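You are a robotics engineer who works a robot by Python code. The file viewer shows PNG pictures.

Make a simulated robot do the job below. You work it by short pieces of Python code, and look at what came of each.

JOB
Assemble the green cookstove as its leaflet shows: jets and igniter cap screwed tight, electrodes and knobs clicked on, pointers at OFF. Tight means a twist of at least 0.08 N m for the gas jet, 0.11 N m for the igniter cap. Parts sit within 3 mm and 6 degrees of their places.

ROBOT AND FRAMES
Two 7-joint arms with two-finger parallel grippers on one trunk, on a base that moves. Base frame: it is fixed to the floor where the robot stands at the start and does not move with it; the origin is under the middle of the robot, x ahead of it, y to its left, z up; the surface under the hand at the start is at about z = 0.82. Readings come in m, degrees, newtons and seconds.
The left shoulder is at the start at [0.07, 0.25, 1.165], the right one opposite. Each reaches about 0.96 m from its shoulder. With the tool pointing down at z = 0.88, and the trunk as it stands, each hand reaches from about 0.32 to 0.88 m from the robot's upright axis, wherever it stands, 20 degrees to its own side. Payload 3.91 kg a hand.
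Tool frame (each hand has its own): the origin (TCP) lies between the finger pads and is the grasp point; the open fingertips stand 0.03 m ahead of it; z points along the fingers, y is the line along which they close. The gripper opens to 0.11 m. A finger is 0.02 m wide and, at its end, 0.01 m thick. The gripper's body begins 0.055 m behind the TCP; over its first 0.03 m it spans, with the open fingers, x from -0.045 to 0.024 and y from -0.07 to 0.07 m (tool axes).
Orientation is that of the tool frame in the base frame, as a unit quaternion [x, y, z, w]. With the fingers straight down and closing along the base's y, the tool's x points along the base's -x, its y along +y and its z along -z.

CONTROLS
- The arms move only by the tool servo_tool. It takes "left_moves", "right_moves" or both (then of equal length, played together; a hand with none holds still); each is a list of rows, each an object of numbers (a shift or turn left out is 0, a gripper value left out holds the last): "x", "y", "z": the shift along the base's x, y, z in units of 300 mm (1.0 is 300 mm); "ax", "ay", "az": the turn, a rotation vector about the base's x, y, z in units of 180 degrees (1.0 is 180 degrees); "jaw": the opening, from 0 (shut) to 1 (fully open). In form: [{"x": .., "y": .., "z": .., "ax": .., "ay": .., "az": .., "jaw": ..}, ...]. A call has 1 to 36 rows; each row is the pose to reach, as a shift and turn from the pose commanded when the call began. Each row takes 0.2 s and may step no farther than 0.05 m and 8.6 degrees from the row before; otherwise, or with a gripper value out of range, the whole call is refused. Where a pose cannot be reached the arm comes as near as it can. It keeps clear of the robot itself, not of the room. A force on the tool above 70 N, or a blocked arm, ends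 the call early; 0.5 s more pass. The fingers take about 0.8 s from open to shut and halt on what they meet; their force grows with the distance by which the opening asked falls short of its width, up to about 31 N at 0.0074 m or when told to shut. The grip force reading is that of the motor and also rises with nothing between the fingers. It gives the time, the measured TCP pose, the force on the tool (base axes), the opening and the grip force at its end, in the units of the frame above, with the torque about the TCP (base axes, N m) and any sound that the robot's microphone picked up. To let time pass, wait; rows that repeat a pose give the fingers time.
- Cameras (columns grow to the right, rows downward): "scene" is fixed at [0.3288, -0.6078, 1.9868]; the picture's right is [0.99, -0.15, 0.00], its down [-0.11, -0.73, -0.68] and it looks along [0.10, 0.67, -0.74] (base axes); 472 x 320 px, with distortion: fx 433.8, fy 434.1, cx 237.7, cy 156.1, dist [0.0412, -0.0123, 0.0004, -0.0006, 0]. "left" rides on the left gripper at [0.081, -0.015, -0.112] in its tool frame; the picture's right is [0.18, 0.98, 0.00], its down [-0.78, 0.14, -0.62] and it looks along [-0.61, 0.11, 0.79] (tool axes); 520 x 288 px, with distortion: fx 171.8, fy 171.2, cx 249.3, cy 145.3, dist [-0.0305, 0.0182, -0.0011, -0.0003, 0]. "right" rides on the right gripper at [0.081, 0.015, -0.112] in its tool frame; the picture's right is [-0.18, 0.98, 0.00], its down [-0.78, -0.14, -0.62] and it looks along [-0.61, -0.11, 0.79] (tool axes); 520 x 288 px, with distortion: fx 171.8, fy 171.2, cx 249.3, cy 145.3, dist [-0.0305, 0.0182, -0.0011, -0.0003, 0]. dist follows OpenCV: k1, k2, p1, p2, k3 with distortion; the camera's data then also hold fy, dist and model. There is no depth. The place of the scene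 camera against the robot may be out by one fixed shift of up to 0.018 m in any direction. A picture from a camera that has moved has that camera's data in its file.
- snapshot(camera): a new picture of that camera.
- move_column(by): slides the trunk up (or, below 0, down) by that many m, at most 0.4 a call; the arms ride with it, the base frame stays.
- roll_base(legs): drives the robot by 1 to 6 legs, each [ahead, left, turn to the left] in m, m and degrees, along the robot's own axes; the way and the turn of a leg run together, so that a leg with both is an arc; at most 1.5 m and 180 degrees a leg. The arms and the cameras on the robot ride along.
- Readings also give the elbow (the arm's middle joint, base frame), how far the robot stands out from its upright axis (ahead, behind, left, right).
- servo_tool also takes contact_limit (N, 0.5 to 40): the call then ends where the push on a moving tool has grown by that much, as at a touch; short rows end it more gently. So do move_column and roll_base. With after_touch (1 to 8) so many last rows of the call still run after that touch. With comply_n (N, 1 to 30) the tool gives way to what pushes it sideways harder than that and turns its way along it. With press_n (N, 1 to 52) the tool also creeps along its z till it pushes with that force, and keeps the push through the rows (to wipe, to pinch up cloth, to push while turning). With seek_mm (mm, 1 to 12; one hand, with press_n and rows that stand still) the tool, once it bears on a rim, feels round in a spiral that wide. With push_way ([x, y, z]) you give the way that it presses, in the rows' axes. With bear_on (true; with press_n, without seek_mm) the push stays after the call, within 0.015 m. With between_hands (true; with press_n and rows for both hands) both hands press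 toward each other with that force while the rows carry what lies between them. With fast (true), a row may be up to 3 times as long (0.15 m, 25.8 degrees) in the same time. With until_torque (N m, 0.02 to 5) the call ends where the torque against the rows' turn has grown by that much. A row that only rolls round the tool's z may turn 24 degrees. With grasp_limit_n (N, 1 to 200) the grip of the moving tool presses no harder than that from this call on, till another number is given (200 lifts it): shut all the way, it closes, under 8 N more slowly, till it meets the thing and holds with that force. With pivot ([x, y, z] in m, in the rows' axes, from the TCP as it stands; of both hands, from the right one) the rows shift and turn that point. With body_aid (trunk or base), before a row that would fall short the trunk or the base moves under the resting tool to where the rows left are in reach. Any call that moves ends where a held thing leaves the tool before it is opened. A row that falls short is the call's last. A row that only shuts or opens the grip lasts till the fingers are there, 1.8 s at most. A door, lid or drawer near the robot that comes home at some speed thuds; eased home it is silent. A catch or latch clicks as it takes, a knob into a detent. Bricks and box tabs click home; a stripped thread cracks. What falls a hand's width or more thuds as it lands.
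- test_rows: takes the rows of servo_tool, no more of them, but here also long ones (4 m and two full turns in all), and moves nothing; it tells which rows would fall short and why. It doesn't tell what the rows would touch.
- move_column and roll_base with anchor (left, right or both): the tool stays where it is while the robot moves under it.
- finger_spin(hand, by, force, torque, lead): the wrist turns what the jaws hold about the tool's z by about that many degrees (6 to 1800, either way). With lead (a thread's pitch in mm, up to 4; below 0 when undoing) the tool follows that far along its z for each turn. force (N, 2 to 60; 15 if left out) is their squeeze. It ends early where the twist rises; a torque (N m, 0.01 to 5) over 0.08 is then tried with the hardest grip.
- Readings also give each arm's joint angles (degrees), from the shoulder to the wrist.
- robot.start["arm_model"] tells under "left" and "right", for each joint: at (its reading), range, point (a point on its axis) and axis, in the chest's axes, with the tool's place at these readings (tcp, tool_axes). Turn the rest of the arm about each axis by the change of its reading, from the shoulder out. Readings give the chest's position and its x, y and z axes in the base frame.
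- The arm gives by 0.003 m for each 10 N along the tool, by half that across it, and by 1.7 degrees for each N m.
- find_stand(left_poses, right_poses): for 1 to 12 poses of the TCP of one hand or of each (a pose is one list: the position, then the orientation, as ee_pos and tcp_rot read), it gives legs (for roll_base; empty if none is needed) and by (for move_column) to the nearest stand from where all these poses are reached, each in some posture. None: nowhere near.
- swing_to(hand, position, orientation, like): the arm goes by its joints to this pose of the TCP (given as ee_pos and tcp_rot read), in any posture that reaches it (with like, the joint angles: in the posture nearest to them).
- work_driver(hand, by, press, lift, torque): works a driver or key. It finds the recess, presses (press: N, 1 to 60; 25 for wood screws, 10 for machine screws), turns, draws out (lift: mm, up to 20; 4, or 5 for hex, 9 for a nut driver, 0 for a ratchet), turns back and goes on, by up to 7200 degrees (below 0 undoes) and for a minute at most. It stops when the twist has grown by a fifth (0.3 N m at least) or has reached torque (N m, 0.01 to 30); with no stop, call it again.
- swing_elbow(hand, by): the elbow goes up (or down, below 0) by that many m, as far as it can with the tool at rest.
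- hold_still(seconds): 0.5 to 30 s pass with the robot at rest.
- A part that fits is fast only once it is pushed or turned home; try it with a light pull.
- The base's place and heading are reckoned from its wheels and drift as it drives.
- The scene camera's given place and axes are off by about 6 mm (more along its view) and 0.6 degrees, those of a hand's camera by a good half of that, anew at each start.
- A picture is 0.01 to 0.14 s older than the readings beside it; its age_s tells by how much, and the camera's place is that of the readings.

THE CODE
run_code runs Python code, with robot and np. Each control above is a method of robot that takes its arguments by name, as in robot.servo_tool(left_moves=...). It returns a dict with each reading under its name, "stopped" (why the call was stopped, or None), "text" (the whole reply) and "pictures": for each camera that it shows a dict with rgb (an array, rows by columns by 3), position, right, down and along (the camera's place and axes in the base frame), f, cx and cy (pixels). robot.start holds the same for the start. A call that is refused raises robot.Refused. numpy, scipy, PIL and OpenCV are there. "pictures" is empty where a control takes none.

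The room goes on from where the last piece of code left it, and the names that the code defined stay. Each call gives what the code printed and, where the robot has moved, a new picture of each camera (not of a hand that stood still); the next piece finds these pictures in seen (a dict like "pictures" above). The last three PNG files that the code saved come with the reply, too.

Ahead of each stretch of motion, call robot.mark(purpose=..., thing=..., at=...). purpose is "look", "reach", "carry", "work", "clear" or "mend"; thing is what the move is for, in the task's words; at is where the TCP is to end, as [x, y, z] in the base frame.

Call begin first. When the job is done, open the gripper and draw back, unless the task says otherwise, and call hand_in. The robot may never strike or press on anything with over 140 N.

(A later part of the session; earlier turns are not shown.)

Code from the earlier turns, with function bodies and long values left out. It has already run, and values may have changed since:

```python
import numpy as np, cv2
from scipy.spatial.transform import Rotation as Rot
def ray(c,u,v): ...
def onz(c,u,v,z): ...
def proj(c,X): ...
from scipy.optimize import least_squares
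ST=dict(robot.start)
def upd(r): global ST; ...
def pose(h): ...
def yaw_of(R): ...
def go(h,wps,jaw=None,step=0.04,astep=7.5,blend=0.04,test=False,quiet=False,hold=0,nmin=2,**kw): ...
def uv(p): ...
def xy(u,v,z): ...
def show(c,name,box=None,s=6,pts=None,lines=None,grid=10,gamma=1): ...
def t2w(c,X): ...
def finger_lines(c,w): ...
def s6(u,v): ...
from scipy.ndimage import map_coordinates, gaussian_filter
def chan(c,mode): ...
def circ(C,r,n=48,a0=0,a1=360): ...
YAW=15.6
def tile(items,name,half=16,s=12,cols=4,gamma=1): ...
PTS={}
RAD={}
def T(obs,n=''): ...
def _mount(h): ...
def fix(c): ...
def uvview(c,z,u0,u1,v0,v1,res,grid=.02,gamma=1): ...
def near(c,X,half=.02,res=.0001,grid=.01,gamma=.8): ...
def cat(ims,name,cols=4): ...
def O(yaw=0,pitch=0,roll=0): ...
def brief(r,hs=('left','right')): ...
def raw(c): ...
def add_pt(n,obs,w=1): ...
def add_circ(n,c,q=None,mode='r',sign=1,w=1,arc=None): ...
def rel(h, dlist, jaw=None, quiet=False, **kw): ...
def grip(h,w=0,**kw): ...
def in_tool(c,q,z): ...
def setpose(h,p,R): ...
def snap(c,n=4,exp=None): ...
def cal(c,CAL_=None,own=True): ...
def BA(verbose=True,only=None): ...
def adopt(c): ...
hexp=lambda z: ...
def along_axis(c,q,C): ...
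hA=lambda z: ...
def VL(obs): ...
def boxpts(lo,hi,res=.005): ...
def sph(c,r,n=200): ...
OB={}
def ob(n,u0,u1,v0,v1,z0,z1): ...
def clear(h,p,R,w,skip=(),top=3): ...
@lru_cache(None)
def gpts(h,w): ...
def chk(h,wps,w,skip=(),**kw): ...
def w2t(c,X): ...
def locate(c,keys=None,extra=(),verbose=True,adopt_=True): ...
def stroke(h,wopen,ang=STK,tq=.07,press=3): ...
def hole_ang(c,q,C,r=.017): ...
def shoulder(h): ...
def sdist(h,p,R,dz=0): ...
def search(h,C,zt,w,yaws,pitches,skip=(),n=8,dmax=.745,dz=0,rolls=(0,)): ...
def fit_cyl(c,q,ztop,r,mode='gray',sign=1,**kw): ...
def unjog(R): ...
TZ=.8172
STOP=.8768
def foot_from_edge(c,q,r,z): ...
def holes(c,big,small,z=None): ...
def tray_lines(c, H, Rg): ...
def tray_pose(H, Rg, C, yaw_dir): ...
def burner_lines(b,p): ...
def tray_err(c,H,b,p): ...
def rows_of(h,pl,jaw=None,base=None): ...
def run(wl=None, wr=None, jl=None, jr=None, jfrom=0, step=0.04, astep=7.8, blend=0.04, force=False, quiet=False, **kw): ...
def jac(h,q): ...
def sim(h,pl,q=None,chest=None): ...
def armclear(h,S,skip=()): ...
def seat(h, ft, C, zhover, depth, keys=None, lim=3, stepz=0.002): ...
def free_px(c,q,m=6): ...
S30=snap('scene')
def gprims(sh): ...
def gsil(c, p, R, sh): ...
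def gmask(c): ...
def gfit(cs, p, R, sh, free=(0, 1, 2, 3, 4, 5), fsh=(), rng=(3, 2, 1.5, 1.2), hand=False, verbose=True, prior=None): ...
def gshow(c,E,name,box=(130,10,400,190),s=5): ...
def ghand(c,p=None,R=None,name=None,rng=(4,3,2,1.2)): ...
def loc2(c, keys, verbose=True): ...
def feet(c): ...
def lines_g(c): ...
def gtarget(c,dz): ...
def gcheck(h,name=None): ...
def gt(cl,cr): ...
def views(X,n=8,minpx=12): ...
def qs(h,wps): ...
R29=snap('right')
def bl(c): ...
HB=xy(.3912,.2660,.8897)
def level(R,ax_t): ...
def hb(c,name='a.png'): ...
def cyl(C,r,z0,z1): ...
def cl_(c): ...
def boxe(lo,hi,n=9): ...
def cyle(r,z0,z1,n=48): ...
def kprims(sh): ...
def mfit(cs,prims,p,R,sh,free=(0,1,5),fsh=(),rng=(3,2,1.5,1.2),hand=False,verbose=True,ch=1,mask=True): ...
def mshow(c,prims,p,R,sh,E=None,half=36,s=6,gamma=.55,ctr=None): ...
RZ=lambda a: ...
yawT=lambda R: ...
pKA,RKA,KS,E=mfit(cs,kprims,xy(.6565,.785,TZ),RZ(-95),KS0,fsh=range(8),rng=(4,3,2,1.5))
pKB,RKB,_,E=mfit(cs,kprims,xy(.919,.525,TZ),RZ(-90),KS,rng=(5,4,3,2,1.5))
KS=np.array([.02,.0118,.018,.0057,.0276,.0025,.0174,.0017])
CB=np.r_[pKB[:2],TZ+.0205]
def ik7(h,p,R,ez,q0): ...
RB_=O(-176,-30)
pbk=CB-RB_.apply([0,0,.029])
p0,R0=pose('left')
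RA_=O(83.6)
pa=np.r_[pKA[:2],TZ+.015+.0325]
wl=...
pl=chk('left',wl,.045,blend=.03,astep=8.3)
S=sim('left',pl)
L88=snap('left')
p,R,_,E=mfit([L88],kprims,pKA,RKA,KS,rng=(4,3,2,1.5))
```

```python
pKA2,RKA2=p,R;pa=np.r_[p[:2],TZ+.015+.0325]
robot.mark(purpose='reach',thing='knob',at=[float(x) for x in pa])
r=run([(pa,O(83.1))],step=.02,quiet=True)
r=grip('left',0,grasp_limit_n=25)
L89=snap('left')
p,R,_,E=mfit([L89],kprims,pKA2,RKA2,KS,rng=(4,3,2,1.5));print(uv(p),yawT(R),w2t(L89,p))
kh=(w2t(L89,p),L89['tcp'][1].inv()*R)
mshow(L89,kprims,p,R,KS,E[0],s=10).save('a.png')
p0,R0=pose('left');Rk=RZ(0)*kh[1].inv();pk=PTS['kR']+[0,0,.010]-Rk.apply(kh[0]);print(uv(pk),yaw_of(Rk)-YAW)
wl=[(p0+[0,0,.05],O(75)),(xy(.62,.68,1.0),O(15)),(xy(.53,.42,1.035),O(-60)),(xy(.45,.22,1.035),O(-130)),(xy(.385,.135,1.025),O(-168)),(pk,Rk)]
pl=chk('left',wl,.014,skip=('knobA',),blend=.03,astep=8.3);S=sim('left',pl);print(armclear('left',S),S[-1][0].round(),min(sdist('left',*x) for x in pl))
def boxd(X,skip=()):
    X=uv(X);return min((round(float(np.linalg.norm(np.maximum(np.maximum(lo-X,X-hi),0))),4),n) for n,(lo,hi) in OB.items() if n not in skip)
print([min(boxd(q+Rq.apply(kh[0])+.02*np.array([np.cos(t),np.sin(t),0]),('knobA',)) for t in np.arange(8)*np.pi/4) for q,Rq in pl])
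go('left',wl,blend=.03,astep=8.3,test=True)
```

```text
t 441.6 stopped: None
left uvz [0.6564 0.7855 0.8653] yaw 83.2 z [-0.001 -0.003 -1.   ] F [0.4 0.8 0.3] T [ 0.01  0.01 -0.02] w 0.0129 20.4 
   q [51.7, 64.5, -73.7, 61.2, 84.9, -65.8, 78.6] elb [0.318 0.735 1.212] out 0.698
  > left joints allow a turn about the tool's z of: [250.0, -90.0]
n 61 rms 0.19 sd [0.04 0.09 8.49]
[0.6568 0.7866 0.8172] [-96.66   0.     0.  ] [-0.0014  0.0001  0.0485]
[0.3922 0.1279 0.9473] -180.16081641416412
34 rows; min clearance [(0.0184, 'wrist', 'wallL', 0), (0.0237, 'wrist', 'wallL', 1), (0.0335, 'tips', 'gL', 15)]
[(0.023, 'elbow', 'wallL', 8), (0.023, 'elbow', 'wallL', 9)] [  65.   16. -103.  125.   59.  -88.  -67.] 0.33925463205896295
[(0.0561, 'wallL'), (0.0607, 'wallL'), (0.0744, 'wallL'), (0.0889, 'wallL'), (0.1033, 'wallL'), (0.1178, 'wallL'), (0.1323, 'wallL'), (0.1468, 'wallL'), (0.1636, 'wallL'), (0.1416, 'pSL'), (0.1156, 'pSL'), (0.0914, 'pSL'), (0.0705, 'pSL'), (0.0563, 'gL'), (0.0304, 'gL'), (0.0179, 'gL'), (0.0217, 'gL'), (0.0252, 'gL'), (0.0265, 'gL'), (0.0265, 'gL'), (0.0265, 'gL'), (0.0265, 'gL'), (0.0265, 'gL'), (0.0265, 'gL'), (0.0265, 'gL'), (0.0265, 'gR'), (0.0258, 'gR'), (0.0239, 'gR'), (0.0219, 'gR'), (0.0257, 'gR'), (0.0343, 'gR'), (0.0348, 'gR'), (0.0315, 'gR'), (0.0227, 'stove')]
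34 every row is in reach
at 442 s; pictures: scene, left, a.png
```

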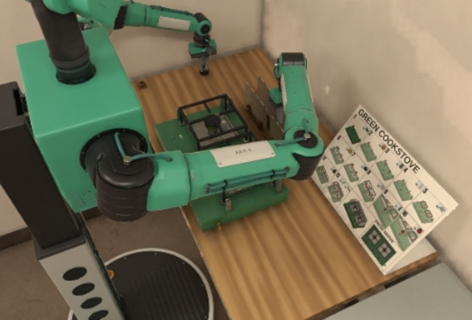

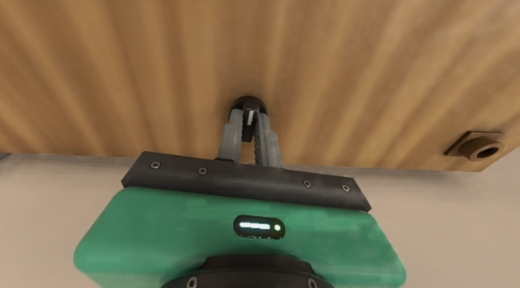

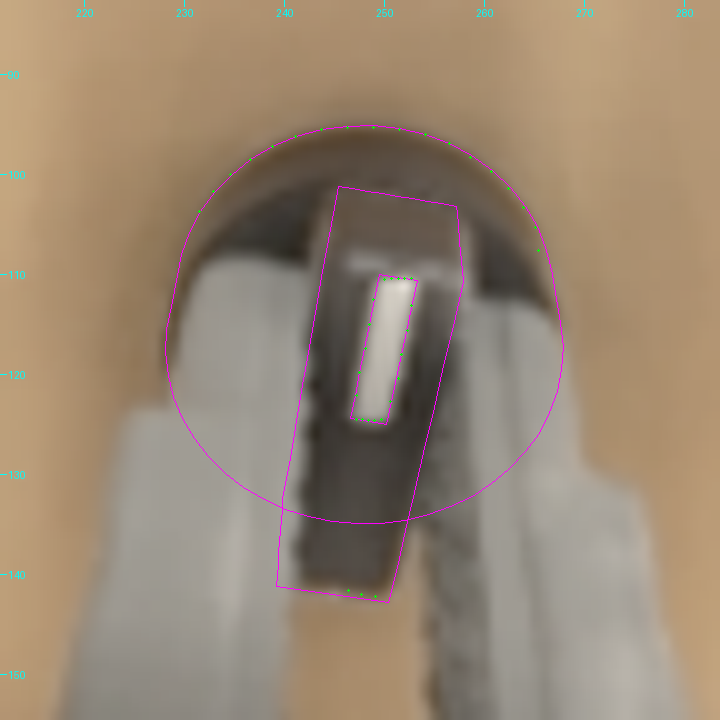

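```python
OB.pop('knobA',None)
pk=PTS['kR']+[0,0,.066]-Rk.apply(kh[0])
wl=[(p0+[0,0,.05],O(75)),(xy(.62,.68,1.0),O(15)),(xy(.53,.42,1.035),O(-60)),(xy(.45,.22,1.035),O(-130)),(xy(.395,.135,1.03),O(-170)),(pk,Rk)]
pl=chk('left',wl,.014,blend=.03,astep=8.3);print(min(min(boxd(q+Rq.apply(kh[0])+.02*np.array([np.cos(t),np.sin(t),0])) for t in np.arange(8)*np.pi/4) for q,Rq in pl))
robot.mark(purpose='carry',thing='knob',at=[float(x) for x in pk-[0,0,.075]])
r=run(wl,blend=.03,astep=8.3)
L90=snap('left');show(L90,'a.png',s=3,grid=20,pts=[PTS['kR'],PTS['s7'],PTS['s8']])
show(L90,'b.png',(205,45,295,145),10,lines=[circ(PTS['kR'],.0022,16),circ(np.r_[PTS['kR'][:2],STOP],.003,16)],gamma=.7)
```

```text
33 rows; min clearance [(0.0184, 'wrist', 'wallL', 0), (0.0239, 'wrist', 'wallL', 1), (0.0344, 'tips', 'gL', 15)]
(0.0188, 'gL')
t 448.7 stopped: None
left uvz [0.3912 0.1283 1.0038] yaw -179.7 z [ 0.002 -0.    -1.   ] F [0.6 0.4 0.1] T [-0.02 -0.03  0.02] w 0.0129 19.9 
   q [70.1, 14.9, -98.3, 130.0, 66.5, -92.6, -63.8] elb [0.535 0.467 1.191] out 0.409
  > left joints allow a turn about the tool's z of: [110.0, -250.0]
at 449 s; pictures: scene, left, a.png, b.png
```

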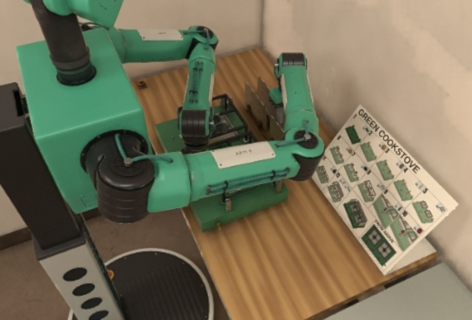

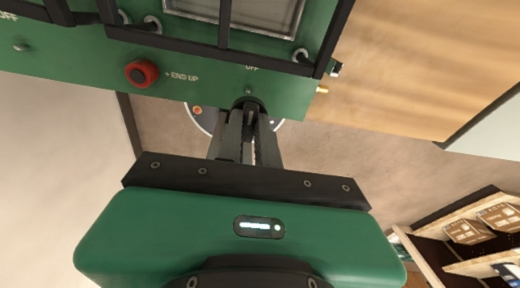

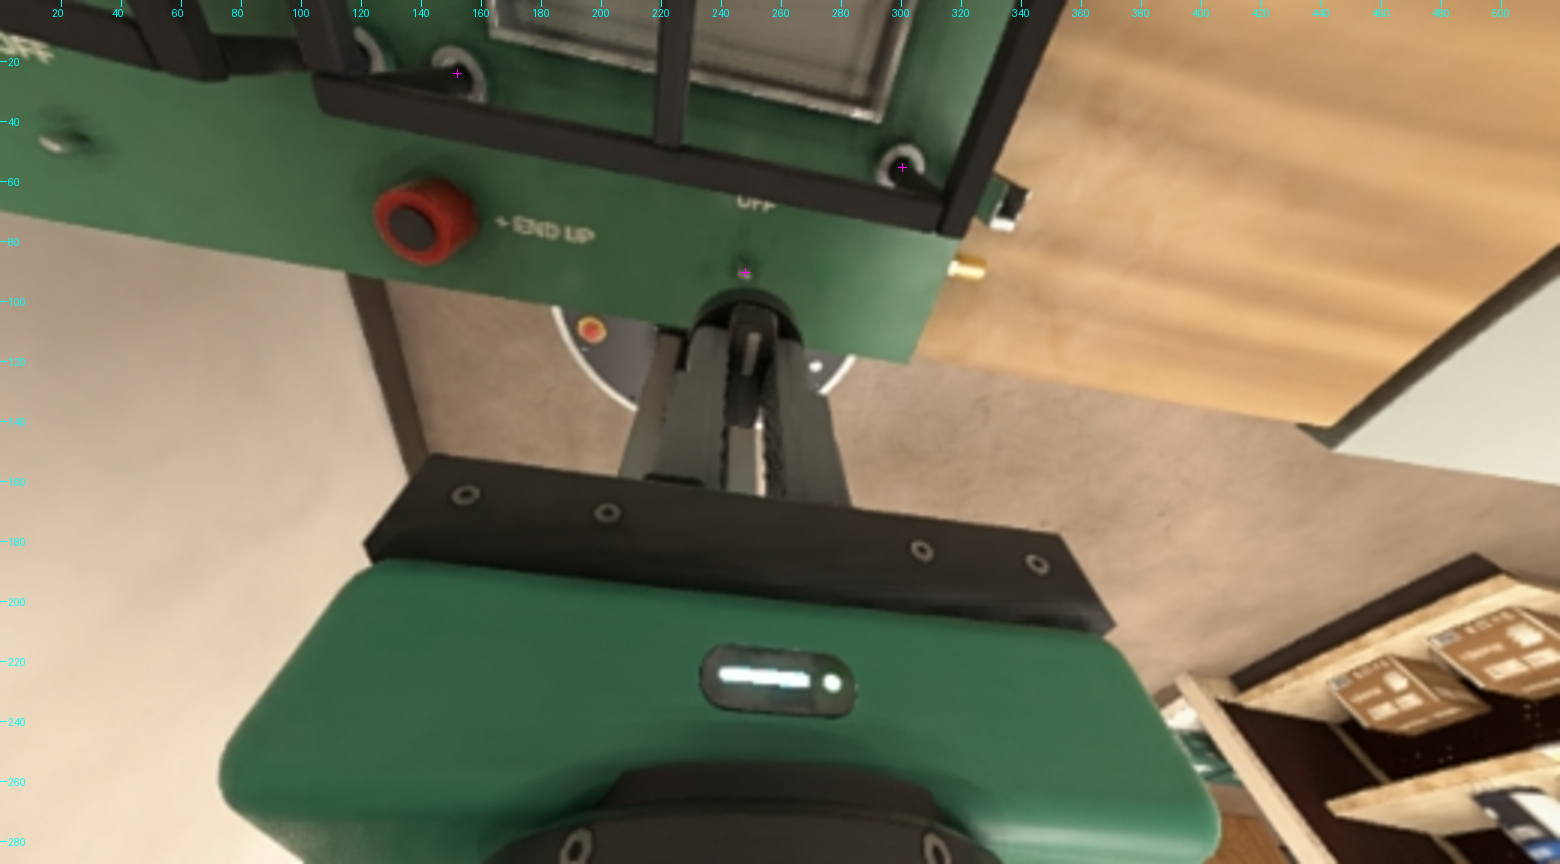

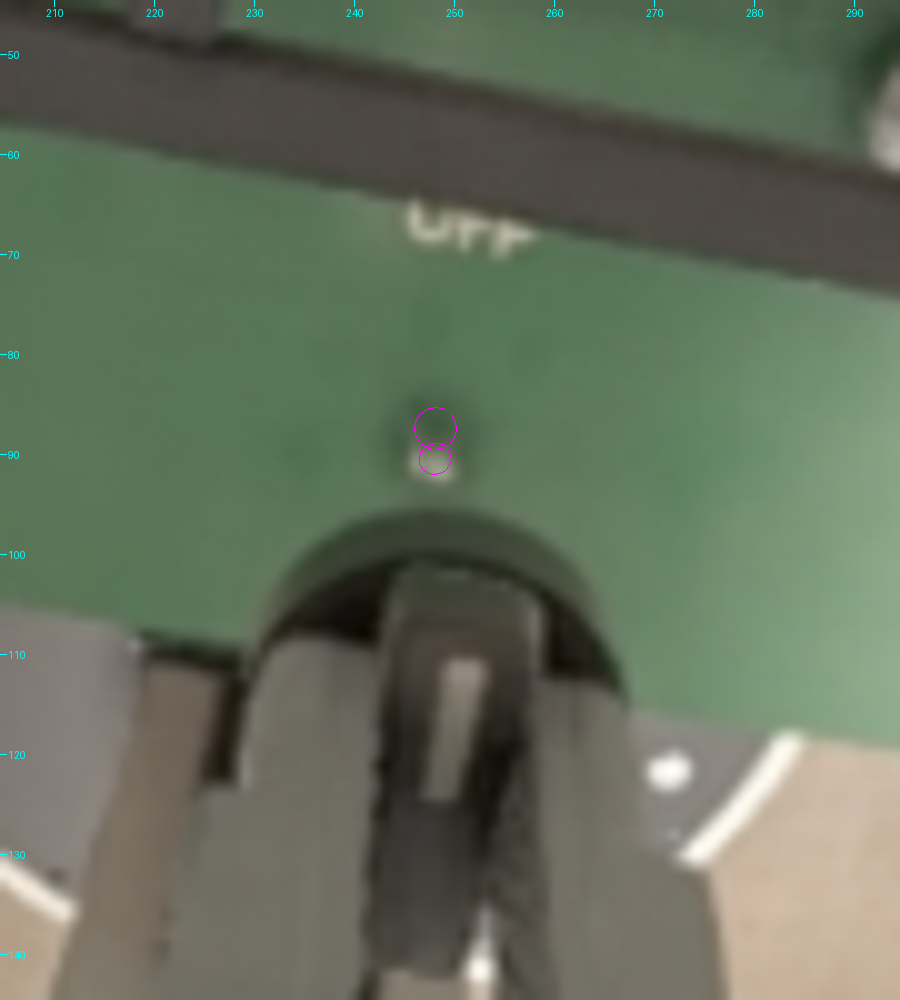

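```python
L90=loc2(L90,['s7','s8'])
def blob(c,q,r=2.6,ch=0):
    a=np.asarray(c['rgb'],float)[...,ch];q=np.array(q,float)
    for _ in range(5):
        Y,X=np.mgrid[int(q[1])-6:int(q[1])+8,int(q[0])-6:int(q[0])+8];d=np.hypot(X-q[0],Y-q[1]);v=a[Y,X];bg=np.median(v[(d>r)&(d<r+2.5)]);m=np.clip(r+.5-d,0,1)
        w=np.maximum(v-bg-.3*((v*m).max()-bg),0)*m;q=np.array([(w*X).sum(),(w*Y).sum()])/w.sum()
    return q
q=blob(L90,(247.8,90.8));sp=onz(L90,*q,PTS['kR'][2]);print(q,uv(sp),uv(PTS['kR']))
p,R,_,E=mfit([L90],kprims,*kh,KS,hand=True,rng=(2,1.5));print(p,kh[0],yawT(L90['tcp'][1]*R))
SPR=(sp+PTS['kR'])/2
pk=SPR+[0,0,.003]-Rk.apply(kh[0])
r=run([(pk,Rk)],step=.02)
L91=loc2(snap('left'),['s7','s8']);print(uv(t2w(L91,kh[0])-SPR)*1000,yawT(L91['tcp'][1]*kh[1]))
show(L91,'a.png',s=3,grid=20,lines=[circ(PTS[k],RAD[k],24) for k in('s7','s8')]+cyl(HB,.015,.878,.904))
```

```text
loc2 [25, 17] shift [ 1.3 -0.   0.5] rot [ 0.01 -0.02  0.02] rms 0.23
[247.7659  91.153 ] [0.3911 0.128  0.8887] [0.3909 0.1278 0.8887]
n 59 rms 0.17 sd [0.04 0.07 7.27]
[-0.0016  0.0001  0.0485] [-0.0014  0.0001  0.0485] [0.65 0.08 0.01]
t 450.7 stopped: None
left uvz [0.3914 0.1292 0.9415] yaw -180.4 z [-0.002  0.002 -1.   ] F [-0.3  0.4 -1.1] T [-0.05 -0.02  0.  ] w 0.0129 19.9 
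   q [65.4, 15.6, -104.5, 125.5, 58.4, -87.8, -66.8] elb [0.52  0.474 1.159] out 0.416
  > left joints allow a turn about the tool's z of: [130.0, -260.0]
loc2 [33, 29] shift [ 0.2 -0.  -1. ] rot [-0.02  0.01  0.01] rms 0.35
[-0.4302  0.5562  2.9401] [-0.23  0.23  0.05]
at 451 s; pictures: scene, left, a.png
```

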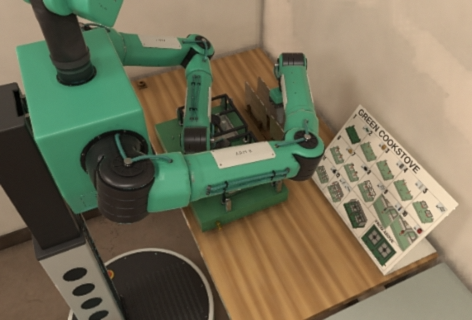

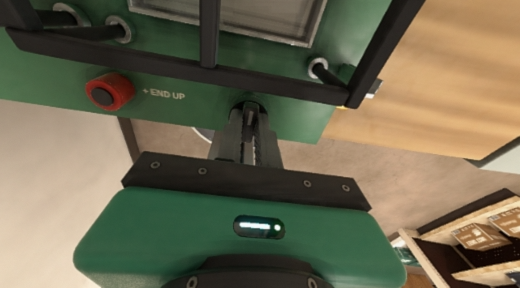

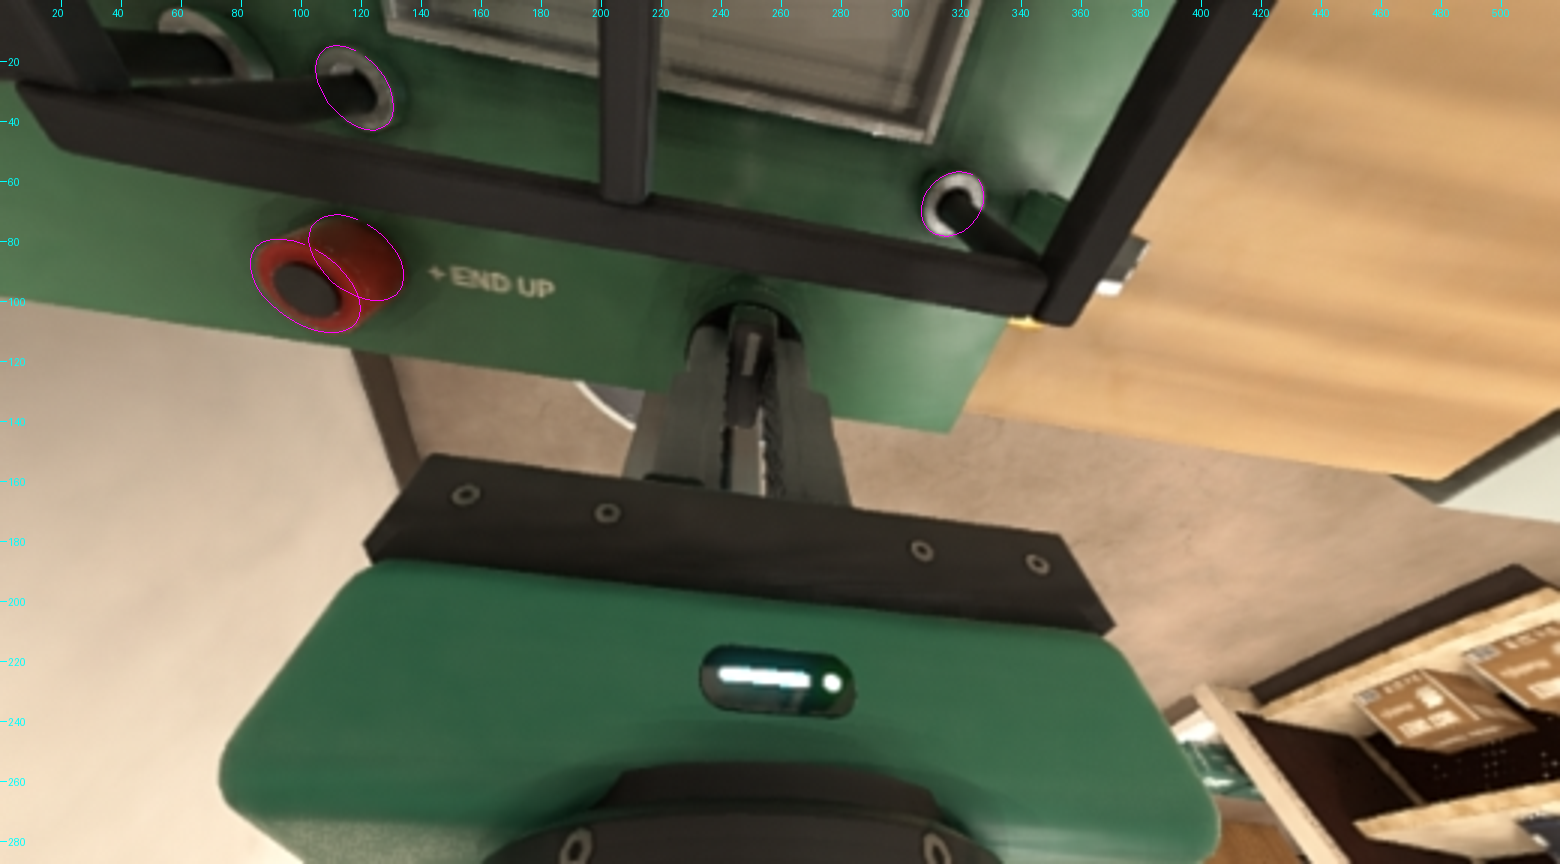

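```python
d=uv(SPR-t2w(L91,kh[0]+[-.0001,0,0]))
robot.mark(purpose='work',thing='knob',at=[float(x) for x in pose('left')[0]-[0,0,.014]])
r=rel('left',[(d[0],d[1],-.001-.002*i) for i in range(8)],contact_limit=4)
L92=loc2(snap('left'),['s7','s8']);print(uv(t2w(L92,kh[0])-SPR)*1000,uv(t2w(L92,kh[0])),yawT(L92['tcp'][1]*kh[1]))
```

```text
t 453.1 stopped: stopped in row 8 (left hand): the force on the tool changed by as much as was asked; the commanded pose now lies on the row's line, as far along as the tool got
left uvz [0.3915 0.1278 0.9256] yaw -180.4 z [ 0.     0.002 -1.   ] F [ 1.9 -0.6 -2.4] T [ 0.01 -0.09  0.01] w 0.0129 20.5 
   q [64.4, 15.5, -105.7, 124.2, 56.7, -86.8, -67.3] elb [0.515 0.472 1.149] out 0.415
  > left joints allow a turn about the tool's z of: [130.0, -260.0]
  > heard: snap
  > stopped in row 8 (left hand): the force on the tool changed by as much as was asked; the commanded pose now lies on the row's line, as far along as the tool got
loc2 [33, 24] shift [ 0.6 -0.   0.4] rot [-0.02 -0.01 -0.02] rms 0.37
[  0.01    -0.3233 -11.4399] [0.391  0.1276 0.8773] [-0.25  0.1   0.11]
at 453 s; pictures: scene, left
```

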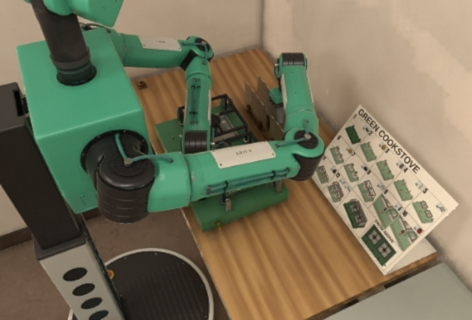

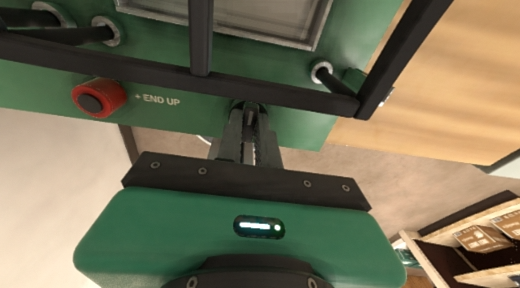

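```python
r=rel('left',[(0,0,0)]*3,press_n=8);z0=pose('left')[0][2]
r=rel('left',[(0,0,.001*i) for i in range(1,8)],contact_limit=11);print('rose',pose('left')[0][2]-z0)
L93=loc2(snap('left'),['s7','s8']);p,R,_,E=mfit([L93],kprims,*kh,KS,hand=True,rng=(2,1.5));print(p,uv(t2w(L93,kh[0])),yawT(L93['tcp'][1]*R))
```

```text
t 453.8 stopped: None
left uvz [0.3915 0.1278 0.9256] yaw -180.4 z [ 0.     0.002 -1.   ] F [ 1.4  2.5 10.1] T [ 0.1  -0.04 -0.02] w 0.0129 19.3 
   q [64.4, 15.5, -105.7, 124.1, 56.7, -86.7, -67.4] elb [0.515 0.472 1.149] out 0.415
  > left joints allow a turn about the tool's z of: [130.0, -270.0]
t 455.5 stopped: None
left uvz [0.3917 0.1273 0.9298] yaw -180.4 z [-0.002  0.    -1.   ] F [ 0.8 -0.5 -0.2] T [ 0.   -0.03  0.01] w 0.0129 20.1 
   q [64.6, 15.5, -105.4, 124.5, 57.2, -87.0, -67.2] elb [0.515 0.474 1.154] out 0.415
  > left joints allow a turn about the tool's z of: [130.0, -260.0]
  > heard: pop
rose 0.0041999999999999815
loc2 [33, 26] shift [-0.3 -0.5 -0.1] rot [-0.02  0.   -0.01] rms 0.36
n 44 rms 0.26 sd [ 0.09  0.18 16.72]
[-0.0015  0.0003  0.0485] [0.3907 0.1273 0.881 ] [0.72 0.2  0.04]
at 456 s; pictures: scene, left
```

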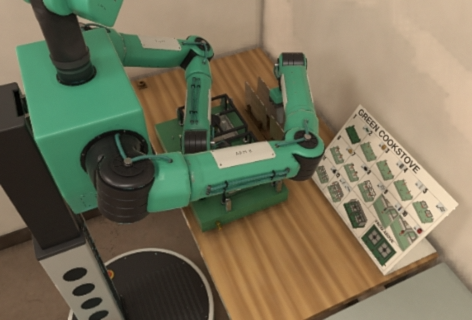

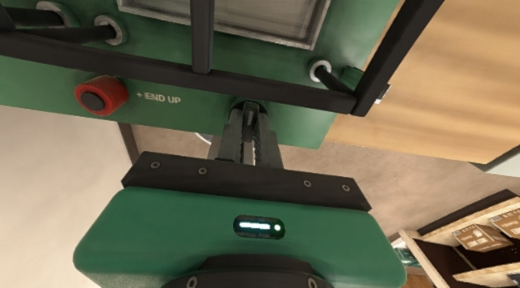

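```python
robot.mark(purpose='mend',thing='knob',at=[float(x) for x in pose('left')[0]-[0,0,.004]])
r=rel('left',[(0,0,.004),(0,0,.008),(0,0,.0105)],quiet=True)
L94=loc2(snap('left'),['s7','s8']);d=uv(SPR-t2w(L94,kh[0]));print(d*1000)
r=rel('left',[(d[0]-.0002,d[1]-.0002,-.001-.002*i) for i in range(9)],contact_limit=6)
L95=loc2(snap('left'),['s7','s8']);print(uv(t2w(L95,kh[0])),yawT(L95['tcp'][1]*kh[1]))
```

```text
loc2 [33, 28] shift [ 0.8 -0.9  0.3] rot [-0.02 -0.01  0.02] rms 0.31
[-0.182   0.1913 -2.5054]
t 458.8 stopped: stopped in row 9 (left hand): the force on the tool changed by as much as was asked; the commanded pose now lies on the row's line, as far along as the tool got
left uvz [0.3919 0.1269 0.9262] yaw -180.4 z [ 0.     0.002 -1.   ] F [ 1.   0.3 -2.3] T [ 0.   -0.07  0.  ] w 0.0129 20.4 
   q [64.4, 15.5, -105.7, 124.2, 56.7, -86.8, -67.3] elb [0.513 0.472 1.151] out 0.415
  > left joints allow a turn about the tool's z of: [130.0, -260.0]
  > heard: snap
  > stopped in row 9 (left hand): the force on the tool changed by as much as was asked; the commanded pose now lies on the row's line, as far along as the tool got
loc2 [34, 22] shift [ 0.2  0.5 -0.2] rot [-0.01  0.    0.  ] rms 0.35
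[0.391  0.1276 0.8774] [-0.27  0.13  0.07]
at 459 s; pictures: scene, left
```

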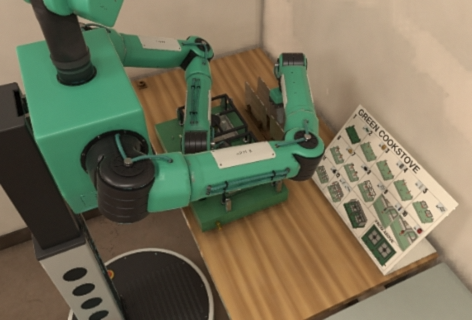

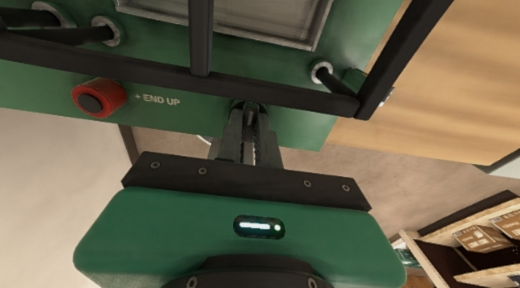

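```python
r=upd(robot.hold_still(seconds=.5));print(r['left_mean force'],[l for l in r['text'].split('\n') if 'heard' in l])
print(uv(pose('left')[0]))
# wall, back shield and its left end, from the pictures at hand
Ls={k:v for k,v in globals().items() if (k[0] in 'LRS') and k[1:].isdigit() and isinstance(v,dict) and 'rgb' in v}
X=xy(.79,.52,.94);vs=[v for v in views(X,30) if v[1][0]!='S'];print([(a,b) for a,b,c in vs])
ln=[np.array([xy(.79,.45,.948),xy(.79,.524,.948),xy(.79,.524,.83)]),np.array([xy(.731,.45,.946),xy(.731,.523,.946),xy(.731,.523,.83)])]
tile([(cal(Ls[k]),X,dict(lines=ln)) for a,k,q in vs[:12]],'a.png',half=48,s=4,gamma=.8)
```

```text
[1.81, 1.06, -1.25] []
[0.392  0.1269 0.9262]
[(2.67, 'L12'), (2.2, 'L57'), (1.32, 'L56'), (1.07, 'L39'), (0.79, 'L51'), (0.76, 'R27'), (0.76, 'R28'), (0.75, 'L50'), (0.73, 'R26'), (0.7, 'R25'), (0.58, 'L1')]
at 459 s; pictures: scene, a.png
```

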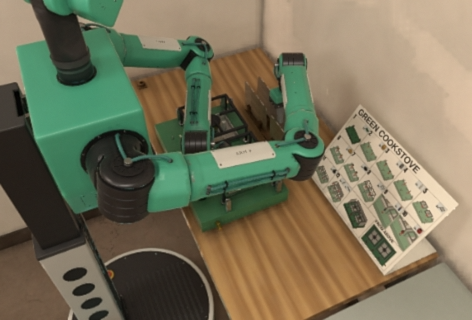

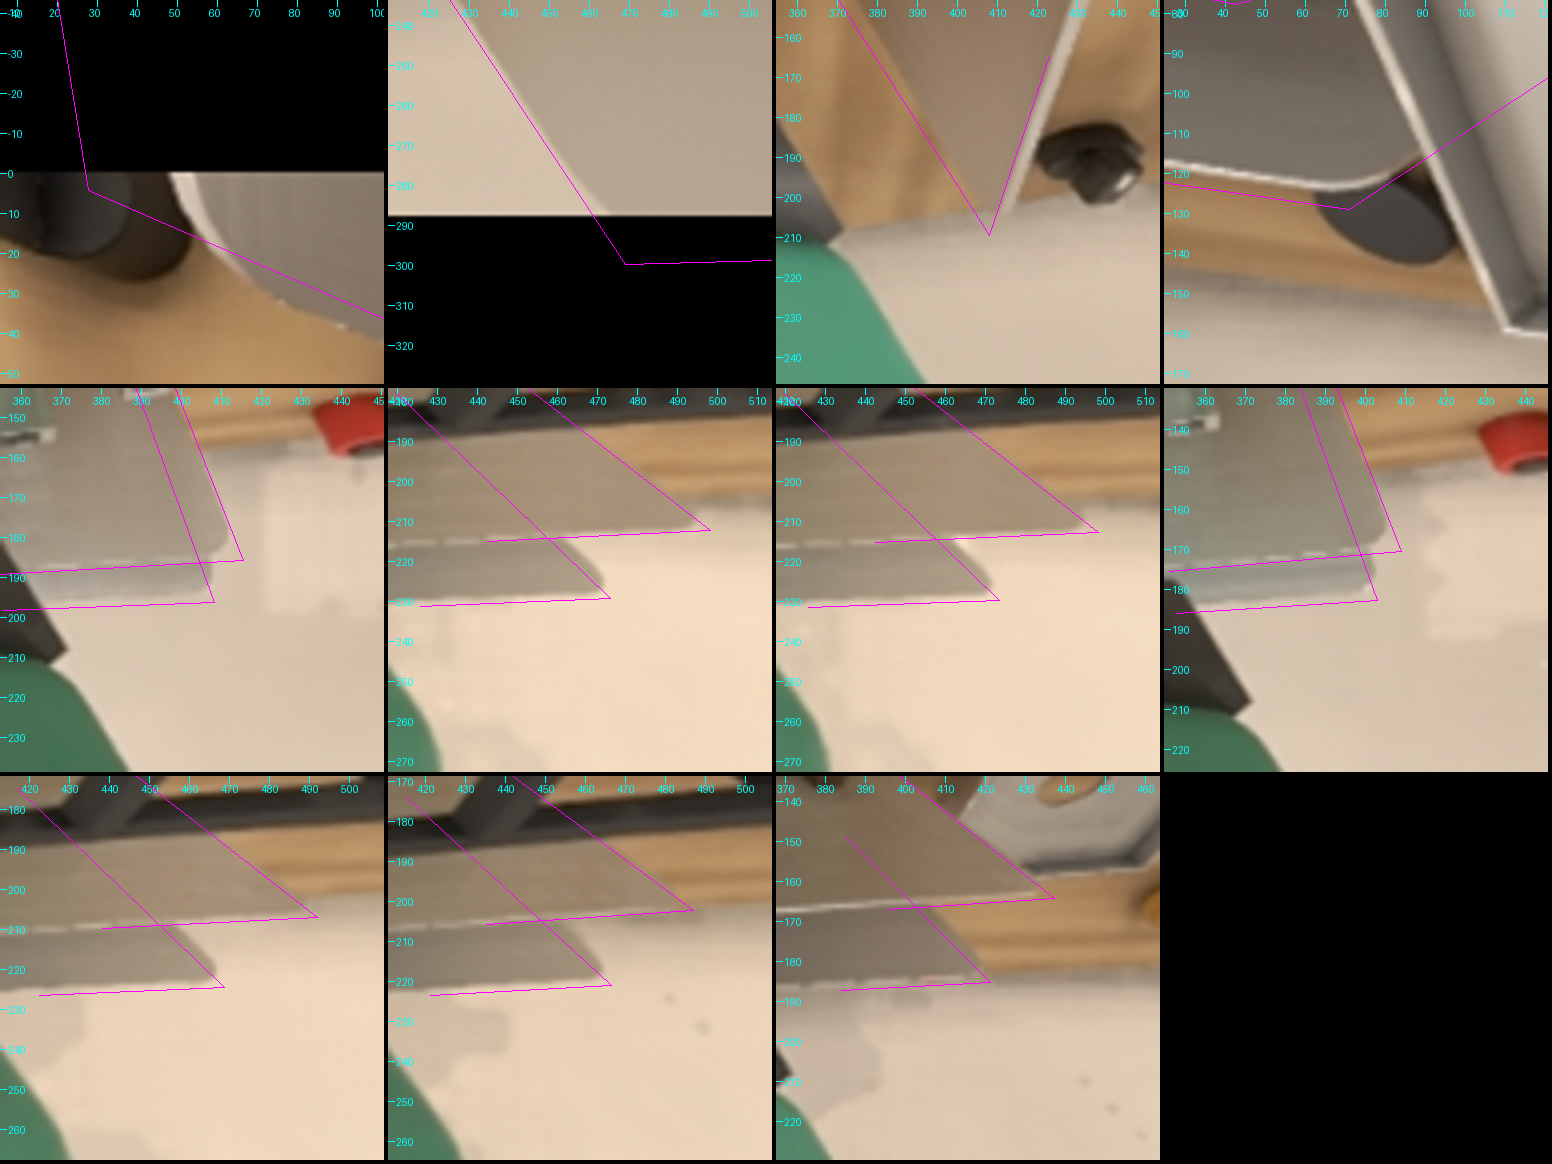

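```python
R30=snap('right');R30=loc2(R30,['s2','s3']);R29=loc2(R29,['s2','s3'],verbose=True);adopt(R30)
def ridge(c,A,B,n=40,rg=4,mode='ridge',sign=1):
    X=A+np.linspace(0,1,n)[:,None]*(B-A);q=proj(c,X);t=np.gradient(q,axis=0);nn=np.c_[t[:,1],-t[:,0]];nn/=np.linalg.norm(nn,axis=1)[:,None]+1e-9
    img=chan(c,'gray');cc=dict(c);cc.setdefault('w',.05);gm=gmask(cc);out=[]
    for x,m,XX in zip(q,nn,X):
        if not(3<x[0]<516 and 3<x[1]<284) or gm[int(x[1]),int(x[0])]: continue
        s=np.arange(-rg-2,rg+2.01,.1);Y=x+s[:,None]*m;pr=map_coordinates(img,[Y[:,1],Y[:,0]],order=3,mode='nearest')
        g=pr[20:-20]-np.maximum(pr[:-40],pr[40:]);j=g.argmax()
        if g[j]>10 and 0<j<len(g)-1:
            k=j+20;lo=max(k-12,0);k2=lo+pr[lo:k+13].argmax();out.append(x+m*s[k2])
    return np.array(out).reshape(-1,2)
def fitedge(keys,u,z,v0,v1,rg=4):
    x=np.array([u,0,z]);vm=(v0+v1)/2;L=lambda x:(xy(x[0]+x[1]*(v0-vm),v0,x[2]),xy(x[0]+x[1]*(v1-vm),v1,x[2]))
    cs=[cal(globals()[k]) for k in keys]
    for r_ in(rg,3,2):
        E=[np.array([ray(c,*q)[1] for q in ridge(c,*L(x),rg=r_)]).reshape(-1,3) for c in cs]
        def res(x):
            A,B=L(x);out=[]
            for c,e in zip(cs,E):
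                n=np.cross(A-c['position'],B-c['position']);n/=np.linalg.norm(n);out.append(172*(e@n)/np.linalg.norm(e,axis=1))
            return out
        o=least_squares(lambda x:np.concatenate(res(x)),x,loss='soft_l1',f_scale=.3,x_scale=1e-3);x=o.x
    print(x.round(4),[(k,len(e),round(float(np.median(e)),2)) for k,e in zip(keys,res(x)) if len(e)]);return x
ks=['R29','R30','R25','R26','R27','R28','L56','L39','L51','L50','L65','L66','L69','L61','R21']
eB=fitedge(ks,.789,.946,.14,.505);eR=fitedge(ks,.729,.946,.14,.295);eL=fitedge(ks,.731,.946,.35,.505)
S31=snap('scene')
def outline(e,v0,v1,zb=.826):
    vm=(v0+v1)/2;f=lambda v,z:xy(e[0]+e[1]*(v-vm),v,z);P=[f(v0,zb),f(v0,e[2]),f(v1,e[2]),f(v1,zb),f(v0,zb)]
    return np.vstack([a+np.linspace(0,1,12)[:,None]*(b-a) for a,b in zip(P[:-1],P[1:])])
ln=[outline(eB,.122,.524),outline(eR,.125,.312),outline(eL,.335,.522)]
show(cal(S30),'a.png',(230,60,330,180),9,lines=ln,gamma=.8)
for k,n in(('L56','b.png'),('L12','c.png')): show(cal(Ls[k]),n,s=3,grid=20,lines=ln)
```

```text
loc2 [36, 20] shift [0.1 0.7 0.8] rot [ 0.02  0.01 -0.01] rms 0.18
loc2 [34, 15] shift [0.1 0.4 0.4] rot [ 0.02  0.01 -0.  ] rms 0.15
[ 0.7863 -0.0043  0.9446] [('R29', 12, 0.08), ('R30', 12, -0.09), ('L56', 11, 0.05), ('L39', 5, -0.07), ('L61', 3, 0.29)]
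[ 0.727  -0.0033  0.9462] [('R29', 39, 0.09), ('R30', 39, -0.09), ('L65', 1, 1.34), ('L66', 1, 0.13), ('L61', 7, -0.09), ('R21', 12, -0.0)]
[0.7326 0.0115 0.9437] [('R25', 24, -0.12), ('R26', 22, -0.06), ('R27', 22, 0.18), ('R28', 18, 0.12), ('L51', 7, -0.16), ('L50', 10, -0.08), ('L61', 3, -0.07)]
at 459 s; pictures: a.png, b.png, c.png
```

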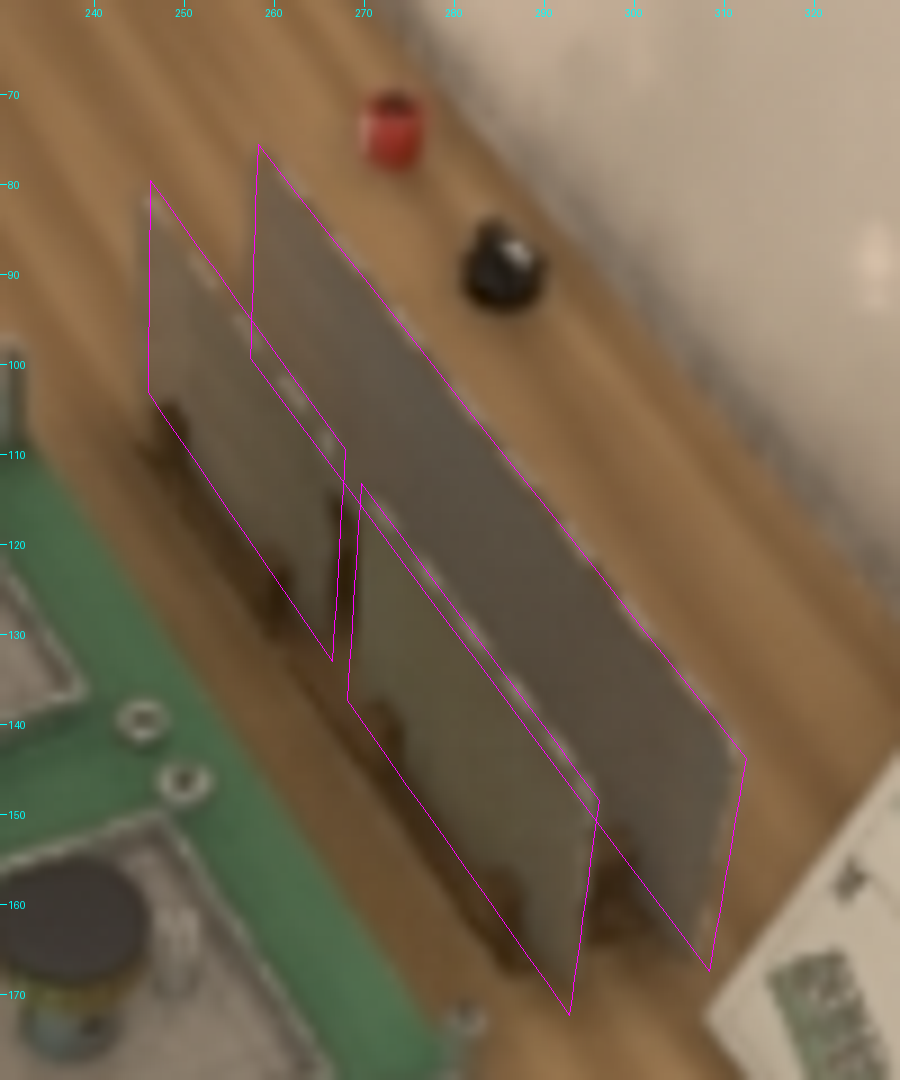

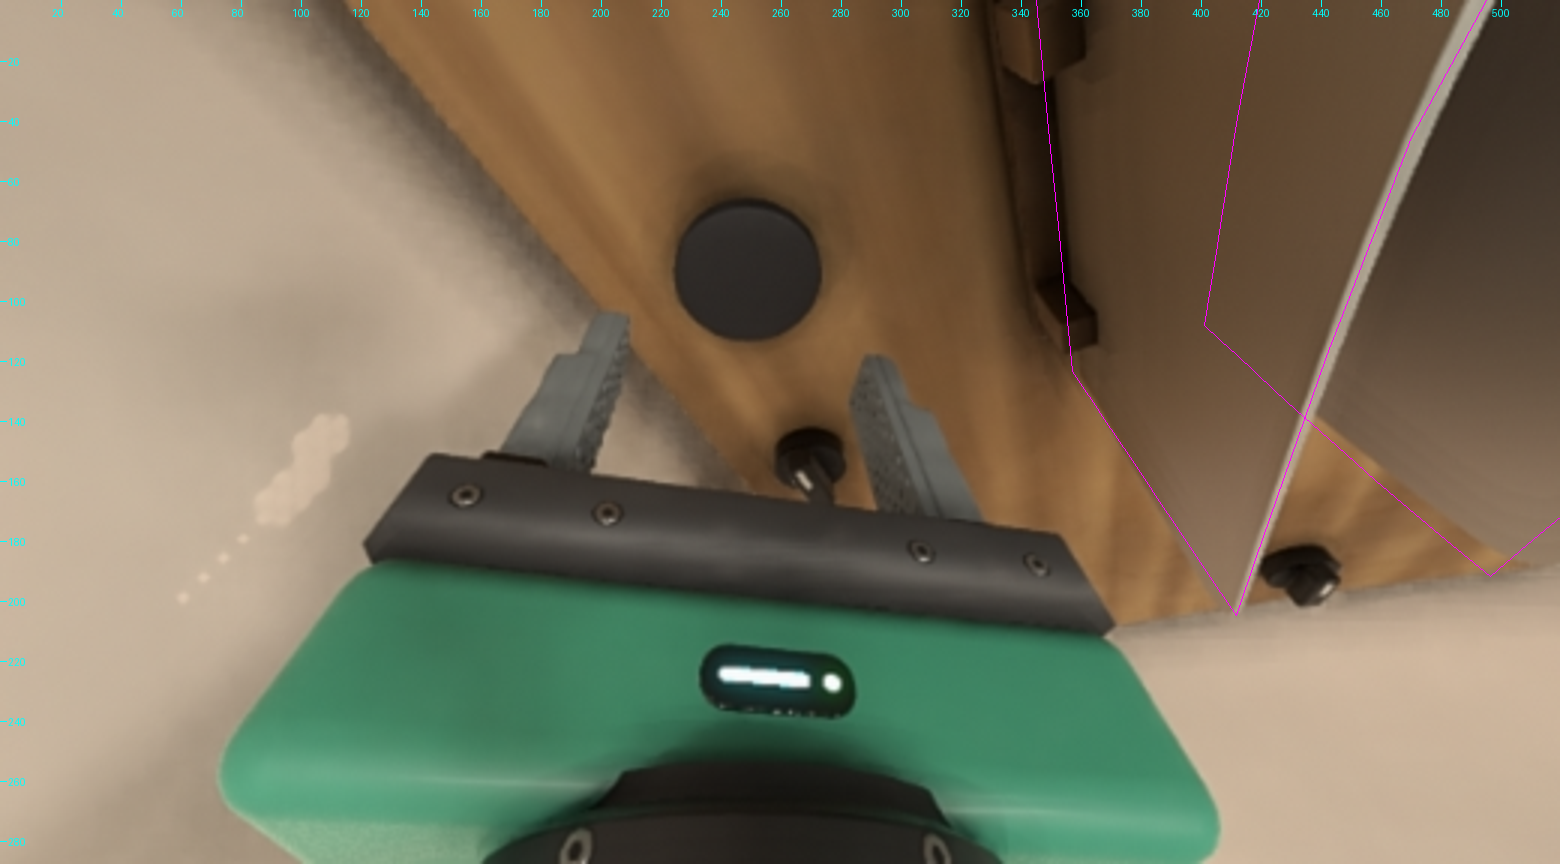

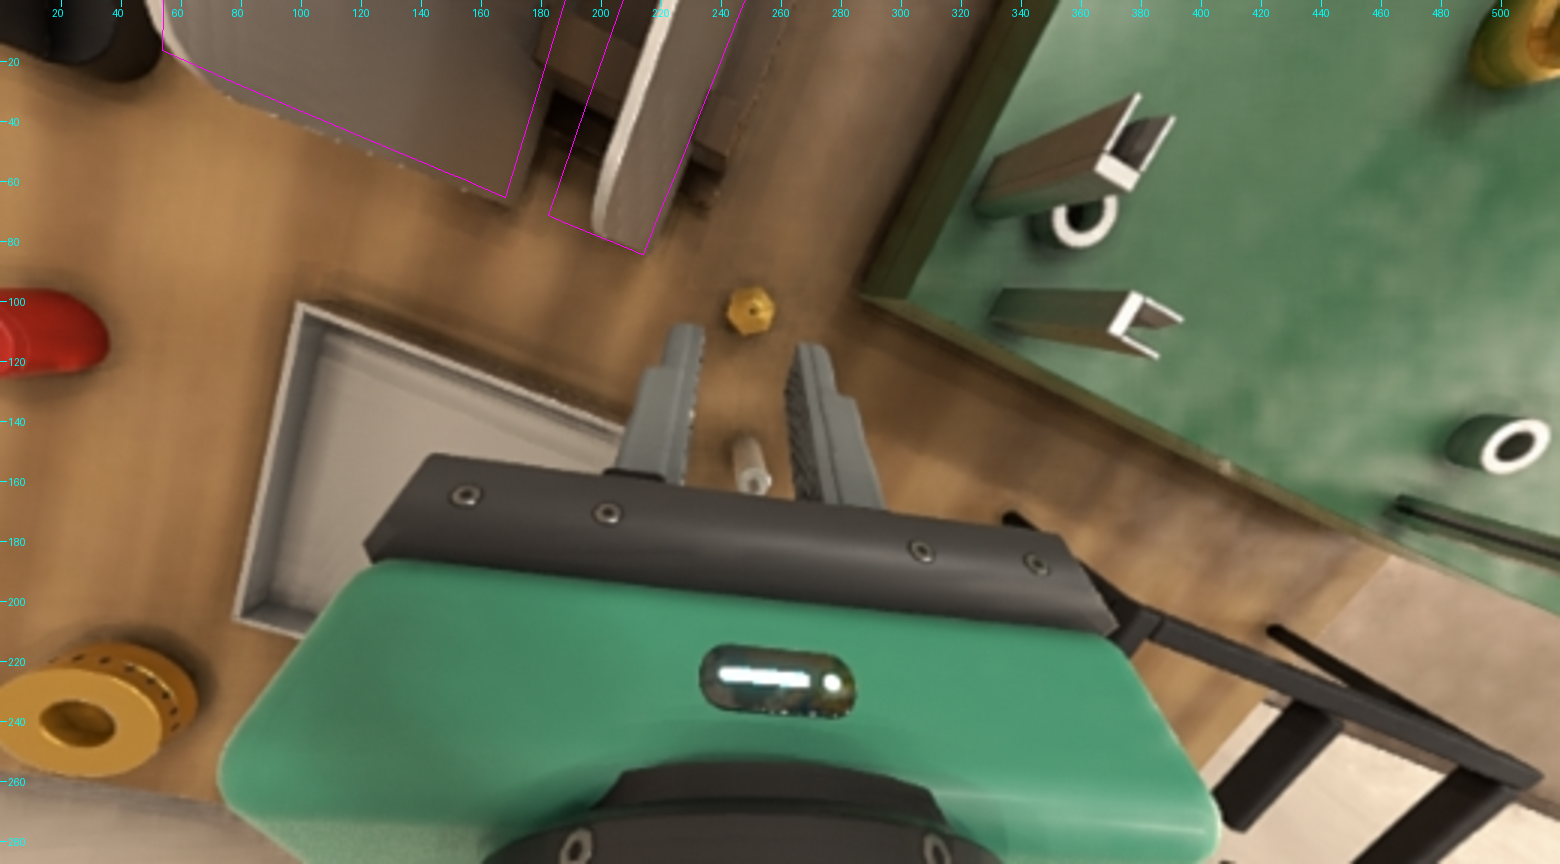

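```python
ob('back',.783,.790,.12,.528,.8,.947);ob('sideL',.724,.731,.333,.524,.8,.947);ob('sideR',.724,.731,.123,.314,.8,.947);ob('knobR',.371,.411,.108,.148,.8,.906)
robot.mark(purpose='clear',thing='knob',at=[float(x) for x in pose('left')[0]+[0,0,.045]])
r=grip('left',.03)
L96=loc2(snap('left'),['s7','s8']);p,R,_,E=mfit([L96],kprims,t2w(L96,kh[0]),RZ(0),KS,rng=(2,1.5));print(uv(p),yawT(R))
mshow(L96,kprims,p,R,KS,E[0],s=10).save('a.png')
RB_=O(-176,-30.5);CB=np.r_[pKB[:2],TZ+.021];pbk=CB-RB_.apply([0,0,.029]);print(clear('left',pbk,RB_,.05,('knobB',)))
p0,R0=pose('left')
wl=[(p0+[0,0,.09],R0),(xy(.50,.38,1.035),O(-178,-8)),(xy(.76,.525,1.035),O(-176,-26)),(pbk+xy(-.008,0,.13),O(-176,-30.5)),(pbk+[0,0,.045],RB_)]
pl=chk('left',wl,.05,skip=('knobR',),blend=.03);S=sim('left',pl);print(armclear('left',S),S[-1][0].round(),min(sdist('left',*x) for x in pl));go('left',wl,blend=.03,test=True)
print([clear('left',p,R,.05,('knobR',))[0] for p,R in pl])
```

```text
t 459.9 stopped: None
left uvz [0.3912 0.1265 0.9267] yaw -180.4 z [ 0.     0.002 -1.   ] F [-0.1  0.2 -0.5] T [0.01 0.04 0.  ] w 0.0299 0.1 
   q [64.4, 15.5, -105.7, 124.2, 56.8, -86.7, -67.3] elb [0.513 0.472 1.151] out 0.415
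  > left joints allow a turn about the tool's z of: [130.0, -260.0]
loc2 [32, 28] shift [ 0.1  0.5 -0.1] rot [-0.01  0.    0.02] rms 0.39
n 58 rms 0.28 sd [0.08 0.07 6.44]
[0.3913 0.1277 0.878 ] [-0.7  0.   0. ]
[(0.0172, 'box', 'back'), (0.0186, 'cam', 'wallB'), (0.0222, 'wrist', 'back')]
24 rows; min clearance [(0.0186, 'cam', 'wallB', 23), (0.0202, 'cam', 'wallB', 22), (0.0239, 'cam', 'wallB', 21)]
[(0.056, 'elbow', 'wallL', 12), (0.057, 'elbow', 'wallL', 11)] [  70.   37.  -94.   53.   70.  -41. -148.] 0.31281112137174055
24 every row is in reach
[(0.037, 'fing', 'gR'), (0.038, 'tips', 'gR'), (0.039, 'tips', 'gR'), (0.0328, 'tips', 'gR'), (0.0299, 'tips', 'gR'), (0.0317, 'tips', 'gR'), (0.0338, 'tips', 'gR'), (0.0363, 'tips', 'gL'), (0.0388, 'tips', 'gL'), (0.0406, 'tips', 'gL'), (0.0407, 'tips', 'gL'), (0.0406, 'tips', 'gL'), (0.0405, 'tips', 'gL'), (0.0442, 'tips', 'gL'), (0.066, 'tips', 'sideL'), (0.0545, 'tips', 'sideL'), (0.0566, 'tips', 'sideL'), (0.0483, 'tips', 'back'), (0.0504, 'tips', 'back'), (0.0694, 'cam', 'wallB'), (0.0382, 'cam', 'wallB'), (0.0239, 'cam', 'wallB'), (0.0202, 'cam', 'wallB'), (0.0186, 'cam', 'wallB')]
at 460 s; pictures: scene, left, a.png
```

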